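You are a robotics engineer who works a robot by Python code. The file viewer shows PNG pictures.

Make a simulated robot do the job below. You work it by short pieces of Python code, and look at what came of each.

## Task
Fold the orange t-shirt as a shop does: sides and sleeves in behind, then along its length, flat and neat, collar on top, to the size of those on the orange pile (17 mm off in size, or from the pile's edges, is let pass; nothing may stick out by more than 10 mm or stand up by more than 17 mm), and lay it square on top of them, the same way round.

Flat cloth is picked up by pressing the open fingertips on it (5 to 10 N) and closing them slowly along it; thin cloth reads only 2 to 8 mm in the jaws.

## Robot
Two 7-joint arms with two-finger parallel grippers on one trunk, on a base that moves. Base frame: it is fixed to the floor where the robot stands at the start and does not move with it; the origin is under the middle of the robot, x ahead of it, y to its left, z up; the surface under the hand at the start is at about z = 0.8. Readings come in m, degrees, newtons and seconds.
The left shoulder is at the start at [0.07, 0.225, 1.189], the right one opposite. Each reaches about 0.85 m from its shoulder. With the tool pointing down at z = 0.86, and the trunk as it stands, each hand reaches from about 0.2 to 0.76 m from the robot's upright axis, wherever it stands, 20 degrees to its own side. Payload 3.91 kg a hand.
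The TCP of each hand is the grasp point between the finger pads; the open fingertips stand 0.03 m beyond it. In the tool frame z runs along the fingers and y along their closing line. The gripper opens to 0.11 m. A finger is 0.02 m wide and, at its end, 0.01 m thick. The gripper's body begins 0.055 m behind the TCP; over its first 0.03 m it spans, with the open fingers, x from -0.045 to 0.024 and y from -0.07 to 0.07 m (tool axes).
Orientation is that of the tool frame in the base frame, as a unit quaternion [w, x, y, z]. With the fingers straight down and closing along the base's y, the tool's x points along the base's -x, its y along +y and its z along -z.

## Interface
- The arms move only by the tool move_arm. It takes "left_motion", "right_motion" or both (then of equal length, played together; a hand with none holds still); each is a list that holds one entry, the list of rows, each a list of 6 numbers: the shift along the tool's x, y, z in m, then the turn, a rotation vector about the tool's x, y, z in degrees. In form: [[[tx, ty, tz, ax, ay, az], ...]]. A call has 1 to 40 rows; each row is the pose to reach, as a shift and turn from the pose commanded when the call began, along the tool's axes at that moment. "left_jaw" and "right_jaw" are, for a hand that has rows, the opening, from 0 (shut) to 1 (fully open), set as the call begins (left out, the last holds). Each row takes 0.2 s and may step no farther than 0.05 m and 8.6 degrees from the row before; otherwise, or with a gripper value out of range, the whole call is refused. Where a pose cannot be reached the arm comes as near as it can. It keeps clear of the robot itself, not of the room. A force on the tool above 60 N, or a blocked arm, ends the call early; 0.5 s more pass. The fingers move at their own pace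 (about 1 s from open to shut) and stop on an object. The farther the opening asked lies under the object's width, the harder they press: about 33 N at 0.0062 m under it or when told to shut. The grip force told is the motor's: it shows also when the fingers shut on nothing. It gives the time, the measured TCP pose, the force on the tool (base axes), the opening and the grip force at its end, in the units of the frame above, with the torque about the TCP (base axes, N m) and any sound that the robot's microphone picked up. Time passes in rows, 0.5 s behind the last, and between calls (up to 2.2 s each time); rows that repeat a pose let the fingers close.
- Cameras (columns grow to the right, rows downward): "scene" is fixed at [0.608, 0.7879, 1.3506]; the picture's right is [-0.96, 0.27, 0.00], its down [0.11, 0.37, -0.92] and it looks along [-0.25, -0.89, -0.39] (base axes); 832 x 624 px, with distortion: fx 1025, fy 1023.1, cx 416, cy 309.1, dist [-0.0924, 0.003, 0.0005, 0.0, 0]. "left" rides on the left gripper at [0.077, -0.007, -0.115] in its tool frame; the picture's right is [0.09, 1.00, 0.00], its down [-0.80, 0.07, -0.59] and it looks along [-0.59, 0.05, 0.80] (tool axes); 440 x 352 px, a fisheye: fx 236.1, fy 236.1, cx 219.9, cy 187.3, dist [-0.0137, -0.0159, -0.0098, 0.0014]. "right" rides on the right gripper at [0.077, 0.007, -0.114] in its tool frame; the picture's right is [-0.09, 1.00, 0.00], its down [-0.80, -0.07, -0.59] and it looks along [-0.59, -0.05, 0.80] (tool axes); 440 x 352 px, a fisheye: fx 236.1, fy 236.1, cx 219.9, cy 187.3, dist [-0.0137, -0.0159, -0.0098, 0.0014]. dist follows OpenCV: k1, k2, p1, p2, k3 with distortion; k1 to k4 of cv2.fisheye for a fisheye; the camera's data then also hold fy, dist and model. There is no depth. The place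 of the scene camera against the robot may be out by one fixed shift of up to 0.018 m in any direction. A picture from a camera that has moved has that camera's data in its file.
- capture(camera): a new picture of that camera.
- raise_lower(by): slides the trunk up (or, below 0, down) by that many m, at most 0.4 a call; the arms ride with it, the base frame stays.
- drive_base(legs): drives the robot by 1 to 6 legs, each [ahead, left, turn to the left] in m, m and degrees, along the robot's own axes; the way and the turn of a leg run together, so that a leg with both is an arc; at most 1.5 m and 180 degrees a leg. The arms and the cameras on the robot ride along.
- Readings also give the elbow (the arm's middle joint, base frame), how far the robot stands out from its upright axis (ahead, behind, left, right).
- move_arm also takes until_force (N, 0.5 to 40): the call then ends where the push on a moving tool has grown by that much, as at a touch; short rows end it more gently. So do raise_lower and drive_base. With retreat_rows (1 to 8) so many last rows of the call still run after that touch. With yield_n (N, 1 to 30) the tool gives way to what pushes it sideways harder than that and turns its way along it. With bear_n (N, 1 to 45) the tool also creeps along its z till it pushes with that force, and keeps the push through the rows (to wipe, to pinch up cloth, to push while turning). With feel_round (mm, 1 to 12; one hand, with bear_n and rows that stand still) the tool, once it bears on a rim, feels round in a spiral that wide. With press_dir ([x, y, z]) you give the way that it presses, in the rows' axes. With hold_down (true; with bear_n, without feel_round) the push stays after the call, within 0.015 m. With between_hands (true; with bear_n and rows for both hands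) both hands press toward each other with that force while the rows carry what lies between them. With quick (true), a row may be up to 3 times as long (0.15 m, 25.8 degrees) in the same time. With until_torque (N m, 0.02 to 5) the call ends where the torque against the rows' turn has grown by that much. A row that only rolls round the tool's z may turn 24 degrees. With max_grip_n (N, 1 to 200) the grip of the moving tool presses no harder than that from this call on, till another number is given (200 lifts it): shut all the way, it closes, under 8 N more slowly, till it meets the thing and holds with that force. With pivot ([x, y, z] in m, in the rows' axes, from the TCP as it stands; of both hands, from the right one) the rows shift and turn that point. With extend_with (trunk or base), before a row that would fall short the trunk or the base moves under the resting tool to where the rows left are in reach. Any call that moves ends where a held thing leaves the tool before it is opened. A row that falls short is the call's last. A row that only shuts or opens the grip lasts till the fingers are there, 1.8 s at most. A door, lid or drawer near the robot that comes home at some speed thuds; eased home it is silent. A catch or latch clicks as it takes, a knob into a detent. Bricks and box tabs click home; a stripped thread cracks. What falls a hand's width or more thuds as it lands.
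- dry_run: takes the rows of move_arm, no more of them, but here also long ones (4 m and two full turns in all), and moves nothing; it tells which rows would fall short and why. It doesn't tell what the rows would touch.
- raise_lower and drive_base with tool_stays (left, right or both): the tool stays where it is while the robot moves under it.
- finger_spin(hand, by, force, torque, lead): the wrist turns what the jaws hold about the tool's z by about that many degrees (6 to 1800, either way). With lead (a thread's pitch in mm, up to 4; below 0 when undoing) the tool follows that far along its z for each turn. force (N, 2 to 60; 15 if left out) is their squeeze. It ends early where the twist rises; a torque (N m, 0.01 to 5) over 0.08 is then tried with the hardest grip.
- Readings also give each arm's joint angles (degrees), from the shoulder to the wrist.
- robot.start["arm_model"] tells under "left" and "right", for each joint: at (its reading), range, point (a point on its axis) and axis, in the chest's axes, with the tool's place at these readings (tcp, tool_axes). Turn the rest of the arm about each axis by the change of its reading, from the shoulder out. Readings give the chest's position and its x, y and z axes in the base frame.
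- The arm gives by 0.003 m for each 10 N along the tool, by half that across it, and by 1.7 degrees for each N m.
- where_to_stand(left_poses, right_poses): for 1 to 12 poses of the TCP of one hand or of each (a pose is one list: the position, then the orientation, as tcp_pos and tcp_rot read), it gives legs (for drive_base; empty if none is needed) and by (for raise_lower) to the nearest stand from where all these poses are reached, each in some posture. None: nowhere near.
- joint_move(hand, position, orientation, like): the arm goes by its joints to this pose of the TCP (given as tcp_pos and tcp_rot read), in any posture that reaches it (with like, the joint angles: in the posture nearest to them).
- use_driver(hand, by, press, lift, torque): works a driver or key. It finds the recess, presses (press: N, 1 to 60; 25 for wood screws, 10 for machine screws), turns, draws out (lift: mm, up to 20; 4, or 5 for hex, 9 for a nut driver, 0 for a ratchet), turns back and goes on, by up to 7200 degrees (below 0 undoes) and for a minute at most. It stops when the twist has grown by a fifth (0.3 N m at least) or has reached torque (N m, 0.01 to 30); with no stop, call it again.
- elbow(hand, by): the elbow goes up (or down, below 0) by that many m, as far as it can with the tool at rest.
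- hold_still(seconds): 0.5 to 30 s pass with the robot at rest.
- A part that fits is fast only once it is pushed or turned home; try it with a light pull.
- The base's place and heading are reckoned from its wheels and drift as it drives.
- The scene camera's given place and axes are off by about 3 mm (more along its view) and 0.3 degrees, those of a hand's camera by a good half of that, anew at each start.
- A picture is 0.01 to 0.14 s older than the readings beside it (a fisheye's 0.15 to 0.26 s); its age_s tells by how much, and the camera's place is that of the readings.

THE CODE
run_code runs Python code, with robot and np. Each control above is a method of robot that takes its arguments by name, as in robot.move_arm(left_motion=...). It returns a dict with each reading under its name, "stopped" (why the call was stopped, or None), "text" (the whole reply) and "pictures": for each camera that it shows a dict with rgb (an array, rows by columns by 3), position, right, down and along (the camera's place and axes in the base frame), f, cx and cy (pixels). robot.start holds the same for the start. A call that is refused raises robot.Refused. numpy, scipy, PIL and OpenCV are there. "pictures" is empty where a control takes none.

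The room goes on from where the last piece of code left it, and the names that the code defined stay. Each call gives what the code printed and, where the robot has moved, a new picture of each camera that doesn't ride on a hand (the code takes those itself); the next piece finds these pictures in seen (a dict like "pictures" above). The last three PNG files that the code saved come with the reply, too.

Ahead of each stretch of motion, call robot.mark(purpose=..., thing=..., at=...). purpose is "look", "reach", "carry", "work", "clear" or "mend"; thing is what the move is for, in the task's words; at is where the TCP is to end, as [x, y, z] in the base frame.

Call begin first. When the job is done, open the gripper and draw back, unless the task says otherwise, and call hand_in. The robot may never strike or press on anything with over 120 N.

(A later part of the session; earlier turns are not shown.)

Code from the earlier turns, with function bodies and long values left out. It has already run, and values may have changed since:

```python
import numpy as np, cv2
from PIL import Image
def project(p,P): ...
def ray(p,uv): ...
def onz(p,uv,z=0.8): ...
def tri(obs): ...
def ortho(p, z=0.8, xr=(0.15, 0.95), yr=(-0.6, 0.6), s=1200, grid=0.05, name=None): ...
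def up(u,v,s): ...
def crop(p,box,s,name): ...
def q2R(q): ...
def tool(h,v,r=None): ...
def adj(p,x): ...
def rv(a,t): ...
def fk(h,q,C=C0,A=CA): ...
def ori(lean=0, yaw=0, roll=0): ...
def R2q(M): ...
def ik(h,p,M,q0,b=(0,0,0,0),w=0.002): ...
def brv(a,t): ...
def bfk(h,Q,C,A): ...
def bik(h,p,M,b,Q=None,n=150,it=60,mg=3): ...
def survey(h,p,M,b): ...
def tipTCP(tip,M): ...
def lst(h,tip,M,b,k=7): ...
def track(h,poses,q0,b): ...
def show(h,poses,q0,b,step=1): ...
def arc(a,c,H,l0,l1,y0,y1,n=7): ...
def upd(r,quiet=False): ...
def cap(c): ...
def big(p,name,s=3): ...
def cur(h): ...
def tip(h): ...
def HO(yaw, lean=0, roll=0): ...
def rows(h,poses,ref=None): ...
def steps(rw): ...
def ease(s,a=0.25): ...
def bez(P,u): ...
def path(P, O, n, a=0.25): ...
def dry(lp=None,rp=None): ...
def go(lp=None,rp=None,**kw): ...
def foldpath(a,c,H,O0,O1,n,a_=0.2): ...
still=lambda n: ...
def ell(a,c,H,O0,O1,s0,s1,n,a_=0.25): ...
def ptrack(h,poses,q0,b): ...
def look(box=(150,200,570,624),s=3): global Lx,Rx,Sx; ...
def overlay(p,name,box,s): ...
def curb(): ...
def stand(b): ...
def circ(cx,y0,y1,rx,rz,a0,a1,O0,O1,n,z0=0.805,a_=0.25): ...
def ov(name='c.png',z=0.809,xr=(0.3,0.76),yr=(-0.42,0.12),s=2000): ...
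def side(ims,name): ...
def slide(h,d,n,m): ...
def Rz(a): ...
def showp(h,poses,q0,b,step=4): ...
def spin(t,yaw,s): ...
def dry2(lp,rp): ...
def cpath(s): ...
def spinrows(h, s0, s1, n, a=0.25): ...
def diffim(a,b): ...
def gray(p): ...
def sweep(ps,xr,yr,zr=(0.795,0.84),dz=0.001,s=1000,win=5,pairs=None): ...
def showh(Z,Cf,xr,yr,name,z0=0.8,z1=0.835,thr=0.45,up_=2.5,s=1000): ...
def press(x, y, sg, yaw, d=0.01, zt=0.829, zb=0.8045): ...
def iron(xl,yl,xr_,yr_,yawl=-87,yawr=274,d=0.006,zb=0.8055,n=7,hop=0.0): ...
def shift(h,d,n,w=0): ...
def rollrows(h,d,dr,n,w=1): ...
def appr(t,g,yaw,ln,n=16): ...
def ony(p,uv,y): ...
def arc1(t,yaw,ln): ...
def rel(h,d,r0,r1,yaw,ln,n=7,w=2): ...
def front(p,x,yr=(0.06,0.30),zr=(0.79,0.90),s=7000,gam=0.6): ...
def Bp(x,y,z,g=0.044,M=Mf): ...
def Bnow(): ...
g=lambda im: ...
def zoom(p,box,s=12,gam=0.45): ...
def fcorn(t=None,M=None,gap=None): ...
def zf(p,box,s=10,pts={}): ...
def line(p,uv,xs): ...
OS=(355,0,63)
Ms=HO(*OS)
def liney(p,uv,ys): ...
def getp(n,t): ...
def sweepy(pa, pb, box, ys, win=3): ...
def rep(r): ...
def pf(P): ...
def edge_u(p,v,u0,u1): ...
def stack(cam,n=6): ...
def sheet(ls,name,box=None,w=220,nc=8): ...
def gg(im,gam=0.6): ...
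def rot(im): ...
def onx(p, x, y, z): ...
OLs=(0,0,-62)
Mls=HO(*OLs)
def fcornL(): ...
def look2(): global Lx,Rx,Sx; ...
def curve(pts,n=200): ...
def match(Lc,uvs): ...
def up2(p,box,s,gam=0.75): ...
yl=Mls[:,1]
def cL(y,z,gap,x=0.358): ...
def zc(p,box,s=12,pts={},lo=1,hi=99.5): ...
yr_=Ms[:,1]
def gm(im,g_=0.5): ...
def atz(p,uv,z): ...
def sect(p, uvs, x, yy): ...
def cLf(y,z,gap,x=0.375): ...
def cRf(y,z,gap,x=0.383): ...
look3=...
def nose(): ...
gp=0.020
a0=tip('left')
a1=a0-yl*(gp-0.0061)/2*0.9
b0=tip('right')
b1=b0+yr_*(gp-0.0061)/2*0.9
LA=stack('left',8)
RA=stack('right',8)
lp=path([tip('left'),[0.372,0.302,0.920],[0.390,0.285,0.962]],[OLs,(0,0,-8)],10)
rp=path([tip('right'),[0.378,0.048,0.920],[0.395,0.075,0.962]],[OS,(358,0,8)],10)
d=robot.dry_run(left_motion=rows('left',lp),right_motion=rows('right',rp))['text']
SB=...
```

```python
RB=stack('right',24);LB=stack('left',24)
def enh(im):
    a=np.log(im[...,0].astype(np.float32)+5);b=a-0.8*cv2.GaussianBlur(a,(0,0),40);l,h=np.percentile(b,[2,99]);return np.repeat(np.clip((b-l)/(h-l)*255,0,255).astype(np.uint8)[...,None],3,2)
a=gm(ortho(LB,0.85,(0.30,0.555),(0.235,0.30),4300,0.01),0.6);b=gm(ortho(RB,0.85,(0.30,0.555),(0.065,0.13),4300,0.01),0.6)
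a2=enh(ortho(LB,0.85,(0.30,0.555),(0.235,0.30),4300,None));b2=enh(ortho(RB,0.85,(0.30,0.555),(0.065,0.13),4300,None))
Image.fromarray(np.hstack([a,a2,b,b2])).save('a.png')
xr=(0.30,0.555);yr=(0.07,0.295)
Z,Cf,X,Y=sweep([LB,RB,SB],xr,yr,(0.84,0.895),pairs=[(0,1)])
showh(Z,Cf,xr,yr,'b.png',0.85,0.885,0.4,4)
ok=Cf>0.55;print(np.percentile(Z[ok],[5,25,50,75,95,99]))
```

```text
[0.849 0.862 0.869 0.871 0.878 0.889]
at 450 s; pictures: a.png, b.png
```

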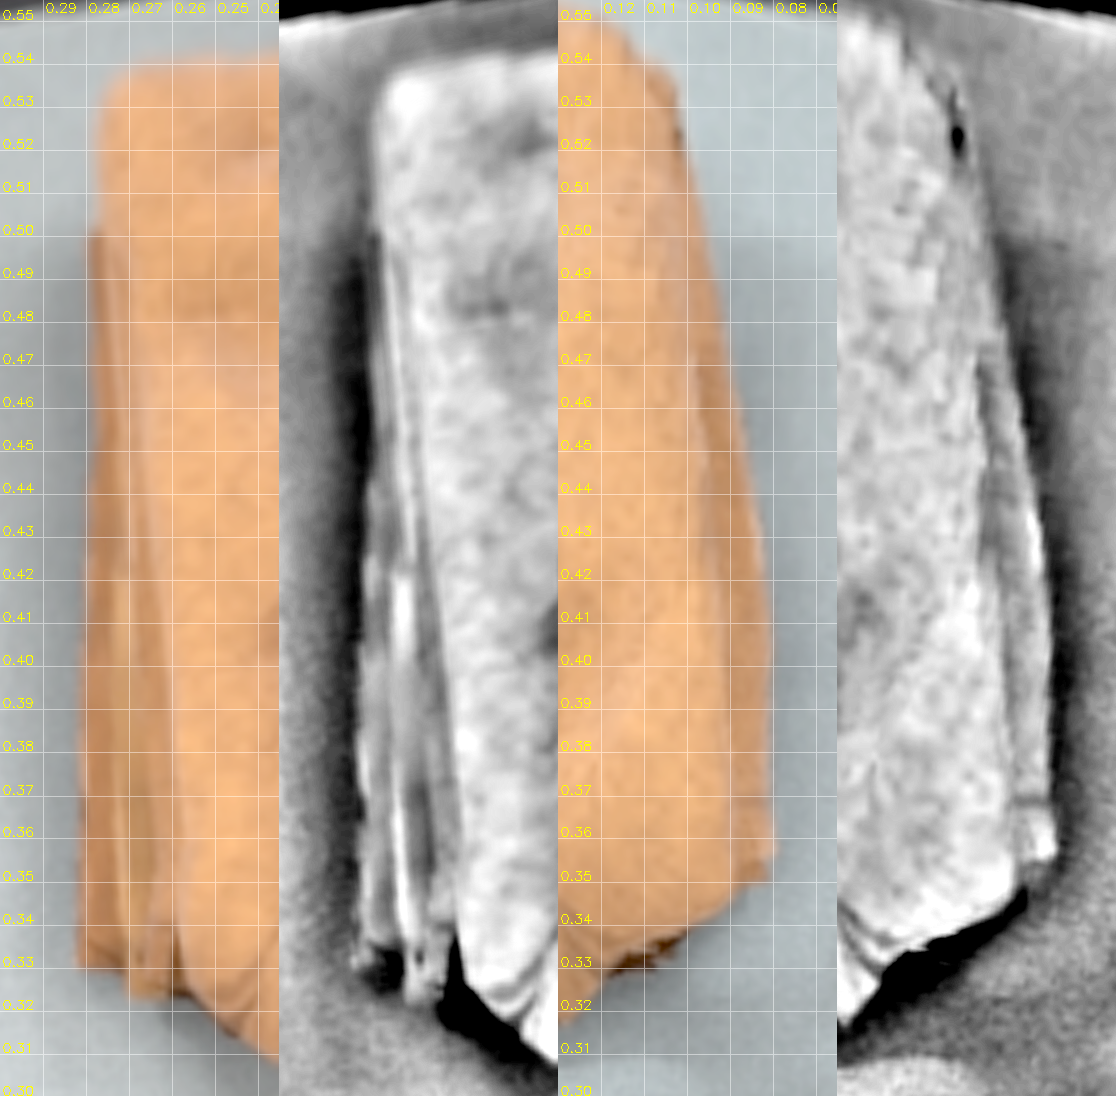

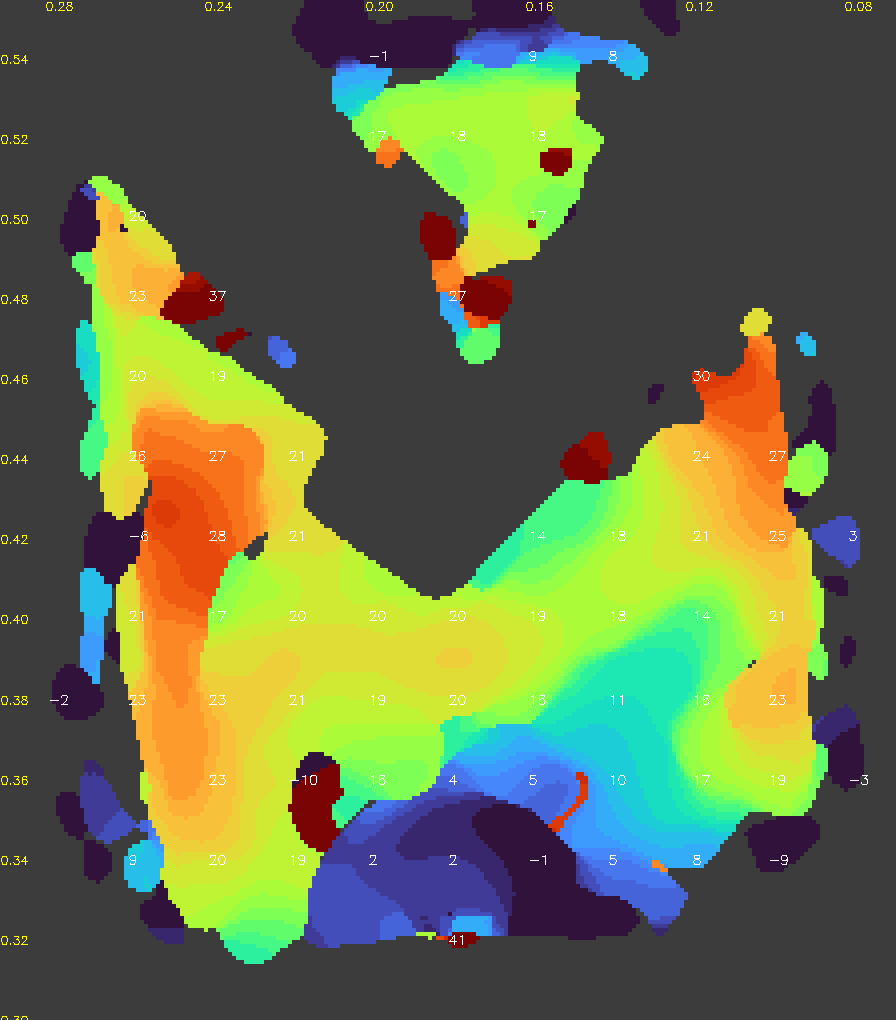

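```python
lp=path([tip('left'),[0.385,0.295,1.005],[0.365,0.320,1.035]],[(0,0,-8)],6)
rp=path([tip('right'),[0.390,0.062,1.005],[0.370,0.035,1.035]],[(358,0,8)],6)
d=robot.dry_run(left_motion=rows('left',lp),right_motion=rows('right',rp))['text'];print(d)
if d.startswith('every'):
    robot.mark(purpose='clear',thing="orange t-shirt",at=tipTCP(*rp[-1]).round(4).tolist())
    r=go(lp,rp)
    LC=stack('left',12);RC=stack('right',12);Sx=stack('scene',6);print(nose())
    Image.fromarray(np.hstack([cv2.resize(p['rgb'],None,fx=2,fy=2,interpolation=cv2.INTER_CUBIC) for p in(LC,RC)])).save('a.png')
    xr=(0.30,0.555);yr=(0.07,0.295)
    Z,Cf,X,Y=sweep([LC,RC,LB,RB,Sx],xr,yr,(0.84,0.895),pairs=[(0,1),(2,3),(0,3),(1,2),(0,4),(1,4),(2,4),(3,4)])
    showh(Z,Cf,xr,yr,'b.png',0.85,0.885,0.35,4)
    crop(Sx,(230,470,620,624),4,'c.png')
```

```text
every row is in reach
t 451.8 stopped None
  l tip [0.3642, 0.3198, 1.0349] F [1.9, -1.9, -0.4] gap 0.1098 grip 0.0 q [100.1, 39.5, -100.5, 124.9, -74.3, 3.9, 174.9] el [0.289, 0.64, 1.369]
  r tip [0.3697, 0.0358, 1.0348] F [1.0, 1.1, -0.9] gap 0.1101 grip 0.0 q [96.1, 64.3, -96.3, 127.9, -80.1, 3.8, 155.7] el [0.194, -0.247, 1.343]
[0.5397, 0.5412, 0.541, 0.5414]
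at 452 s; pictures: scene, a.png, b.png, c.png
```

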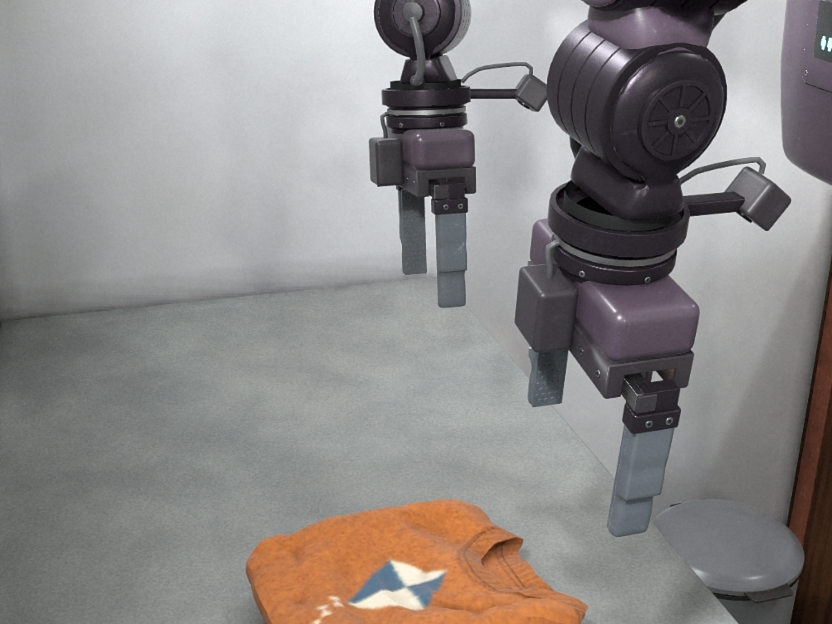

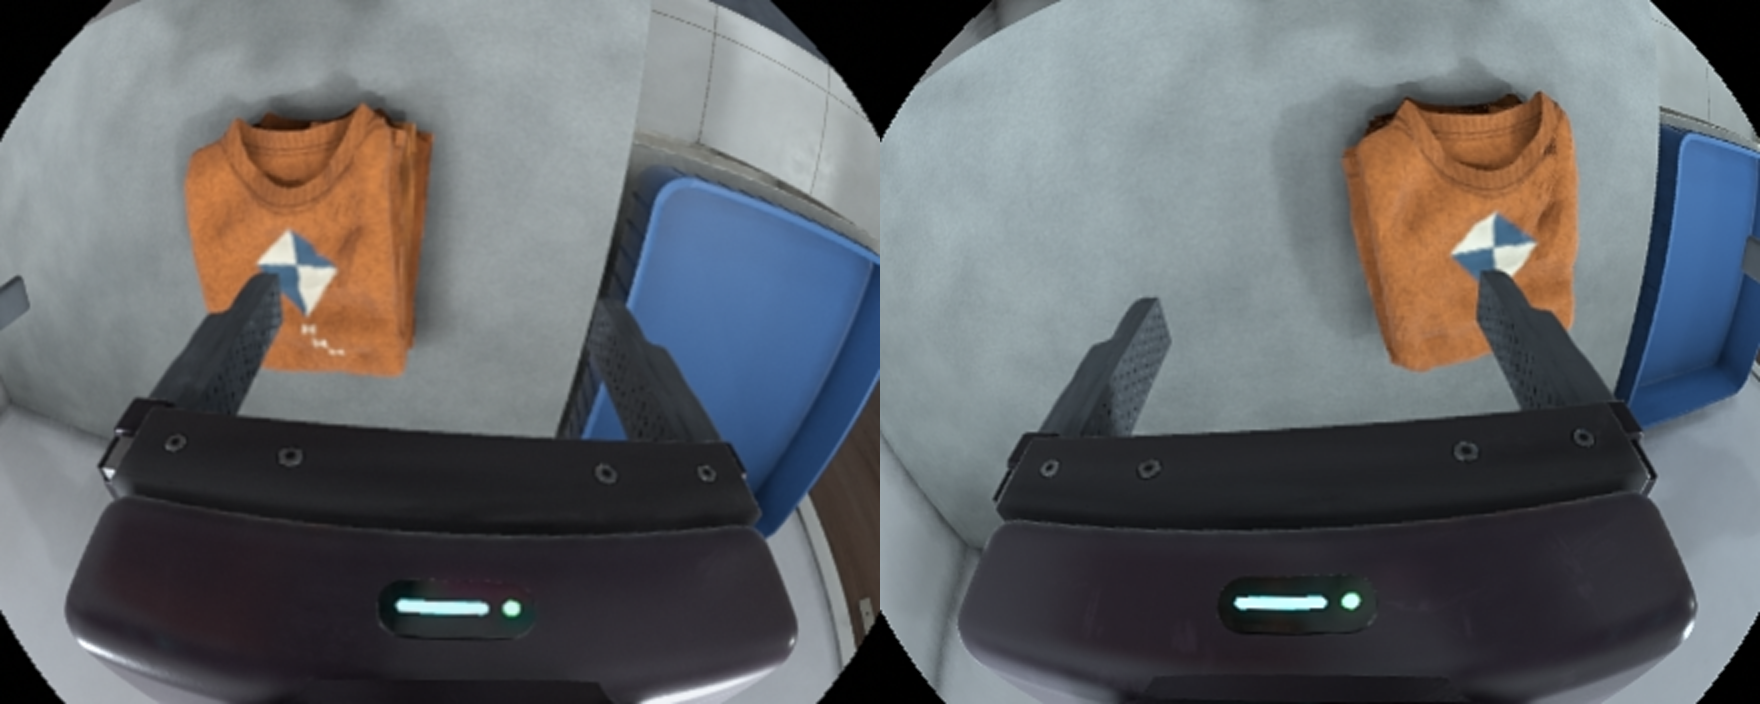

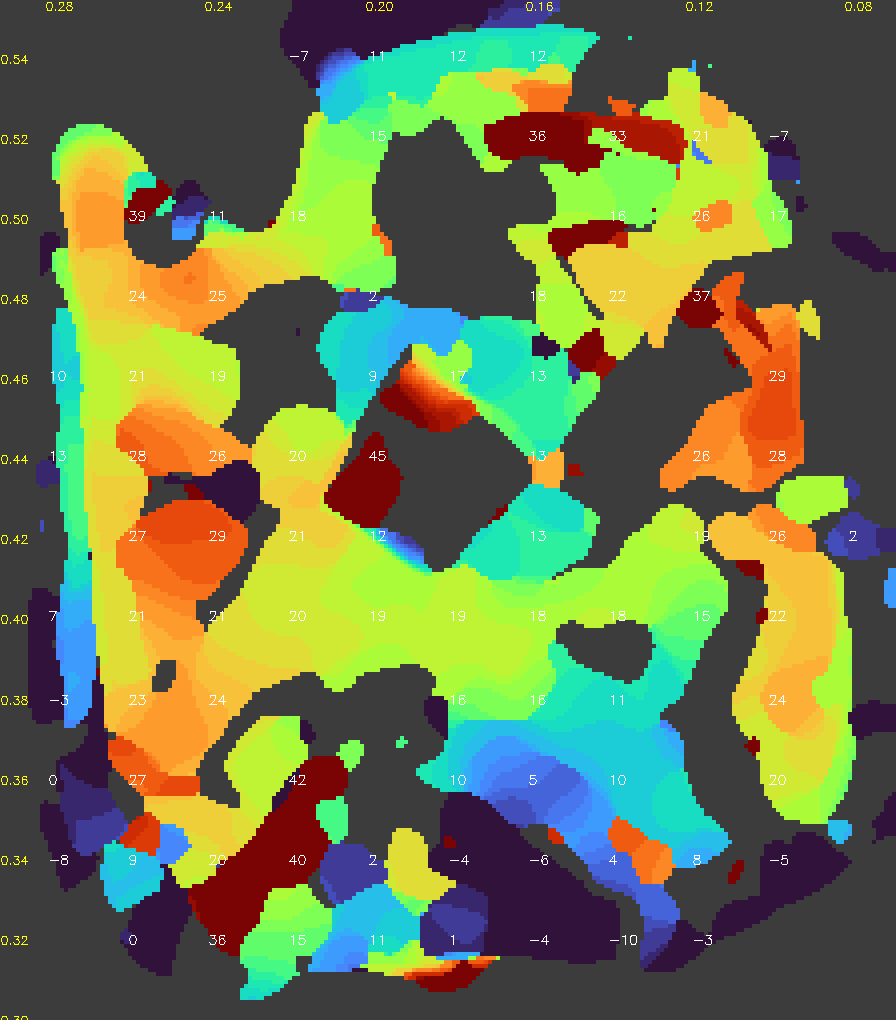

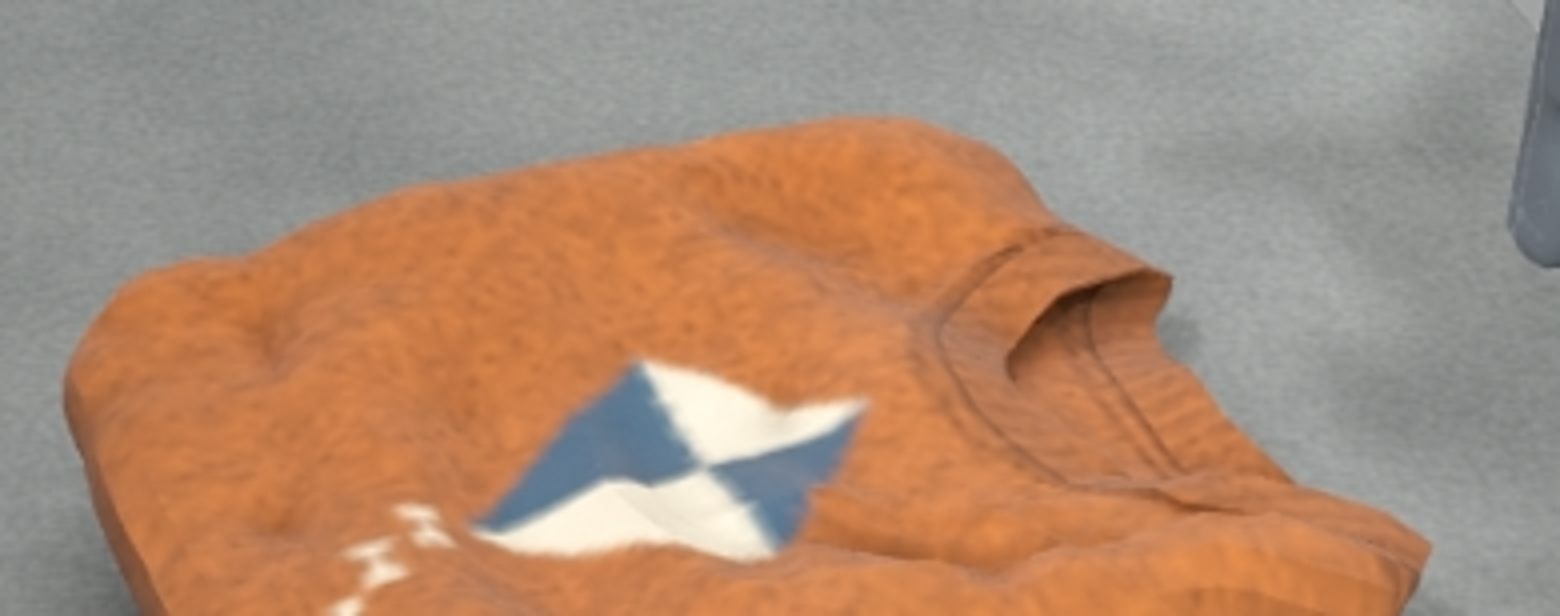

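```python
def ismask(p):
    c=p['rgb'].astype(float);return c[...,0]>1.3*c[...,2]+5
def hull_z(x,y,ps):
    out=[]
    for p in ps:
        m=ismask(p);zs=np.arange(0.85,0.93,0.001);uv=project(p,np.stack([np.full_like(zs,x),np.full_like(zs,y),zs],-1)).round().astype(int)
        ok=(uv[:,0]>=0)&(uv[:,0]<m.shape[1])&(uv[:,1]>=0)&(uv[:,1]<m.shape[0])
        v=np.array([m[b,a] if o else True for (a,b),o in zip(uv,ok)]);out.append(round(float(zs[np.where(v)[0].max()]),3) if v.any() else None)
    return out
for q in [(0.52,0.16),(0.52,0.14),(0.48,0.12),(0.46,0.105),(0.50,0.26),(0.48,0.245),(0.42,0.25),(0.34,0.22),(0.36,0.22),(0.32,0.24)]:
    print(q,hull_z(*q,[LA,RA,Sx]))
for nm,pairs,ps in [('C',[(0,1)],[LC,RC]),('L+scene',[(0,1)],[LB,Sx]),('R+scene',[(0,1)],[RB,Sx])]:
    Z,Cf,X,Y=sweep(ps,xr,yr,(0.84,0.895),pairs=pairs)
    print(nm,[(q,round(float(Z[int((xr[1]-q[0])*1000),int((yr[1]-q[1])*1000)]),3),round(float(Cf[int((xr[1]-q[0])*1000),int((yr[1]-q[1])*1000)]),2)) for q in [(0.52,0.16),(0.52,0.14),(0.48,0.12),(0.50,0.26),(0.34,0.225),(0.36,0.22),(0.325,0.24)]])
print('kite centre',tri([(LB,(149.2,138)),(RB,(304.3,132.7))])[0].round(4),'kite left',tri([(LB,(176,143)),(RB,(332.3,128))])[0].round(4))
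```

```text
(0.52, 0.16) [None, None, 0.906]
(0.52, 0.14) [None, 0.855, 0.891]
(0.48, 0.12) [0.878, 0.866, 0.885]
(0.46, 0.105) [0.876, 0.872, 0.875]
(0.5, 0.26) [None, 0.872, 0.93]
(0.48, 0.245) [0.852, 0.876, 0.93]
(0.42, 0.25) [0.878, 0.876, 0.93]
(0.34, 0.22) [0.904, 0.879, 0.872]
(0.36, 0.22) [0.904, 0.88, 0.913]
(0.32, 0.24) [0.901, 0.862, 0.865]
C [((0.52, 0.16), 0.883, 0.46), ((0.52, 0.14), 0.863, 0.06), ((0.48, 0.12), 0.858, 0.14), ((0.5, 0.26), 0.861, 0.38), ((0.34, 0.225), 0.87, 0.82), ((0.36, 0.22), 0.843, 0.65), ((0.325, 0.24), 0.869, 0.57)]
L+scene [((0.52, 0.16), 0.865, 0.36), ((0.52, 0.14), 0.84, 0.47), ((0.48, 0.12), 0.853, 0.04), ((0.5, 0.26), 0.884, 0.0), ((0.34, 0.225), 0.855, 0.55), ((0.36, 0.22), 0.867, 0.53), ((0.325, 0.24), 0.866, 0.29)]
R+scene [((0.52, 0.16), 0.866, 0.76), ((0.52, 0.14), 0.866, 0.68), ((0.48, 0.12), 0.877, 0.39), ((0.5, 0.26), 0.893, 0.01), ((0.34, 0.225), 0.867, 0.39), ((0.36, 0.22), 0.858, 0.49), ((0.325, 0.24), 0.866, 0.23)]
kite centre [0.4351 0.1881 0.8652] kite left [0.4318 0.2251 0.8725]
at 452 s; pictures: none, as the robot has not moved
```

Request:
hand_in()

```text
Handed in.
```

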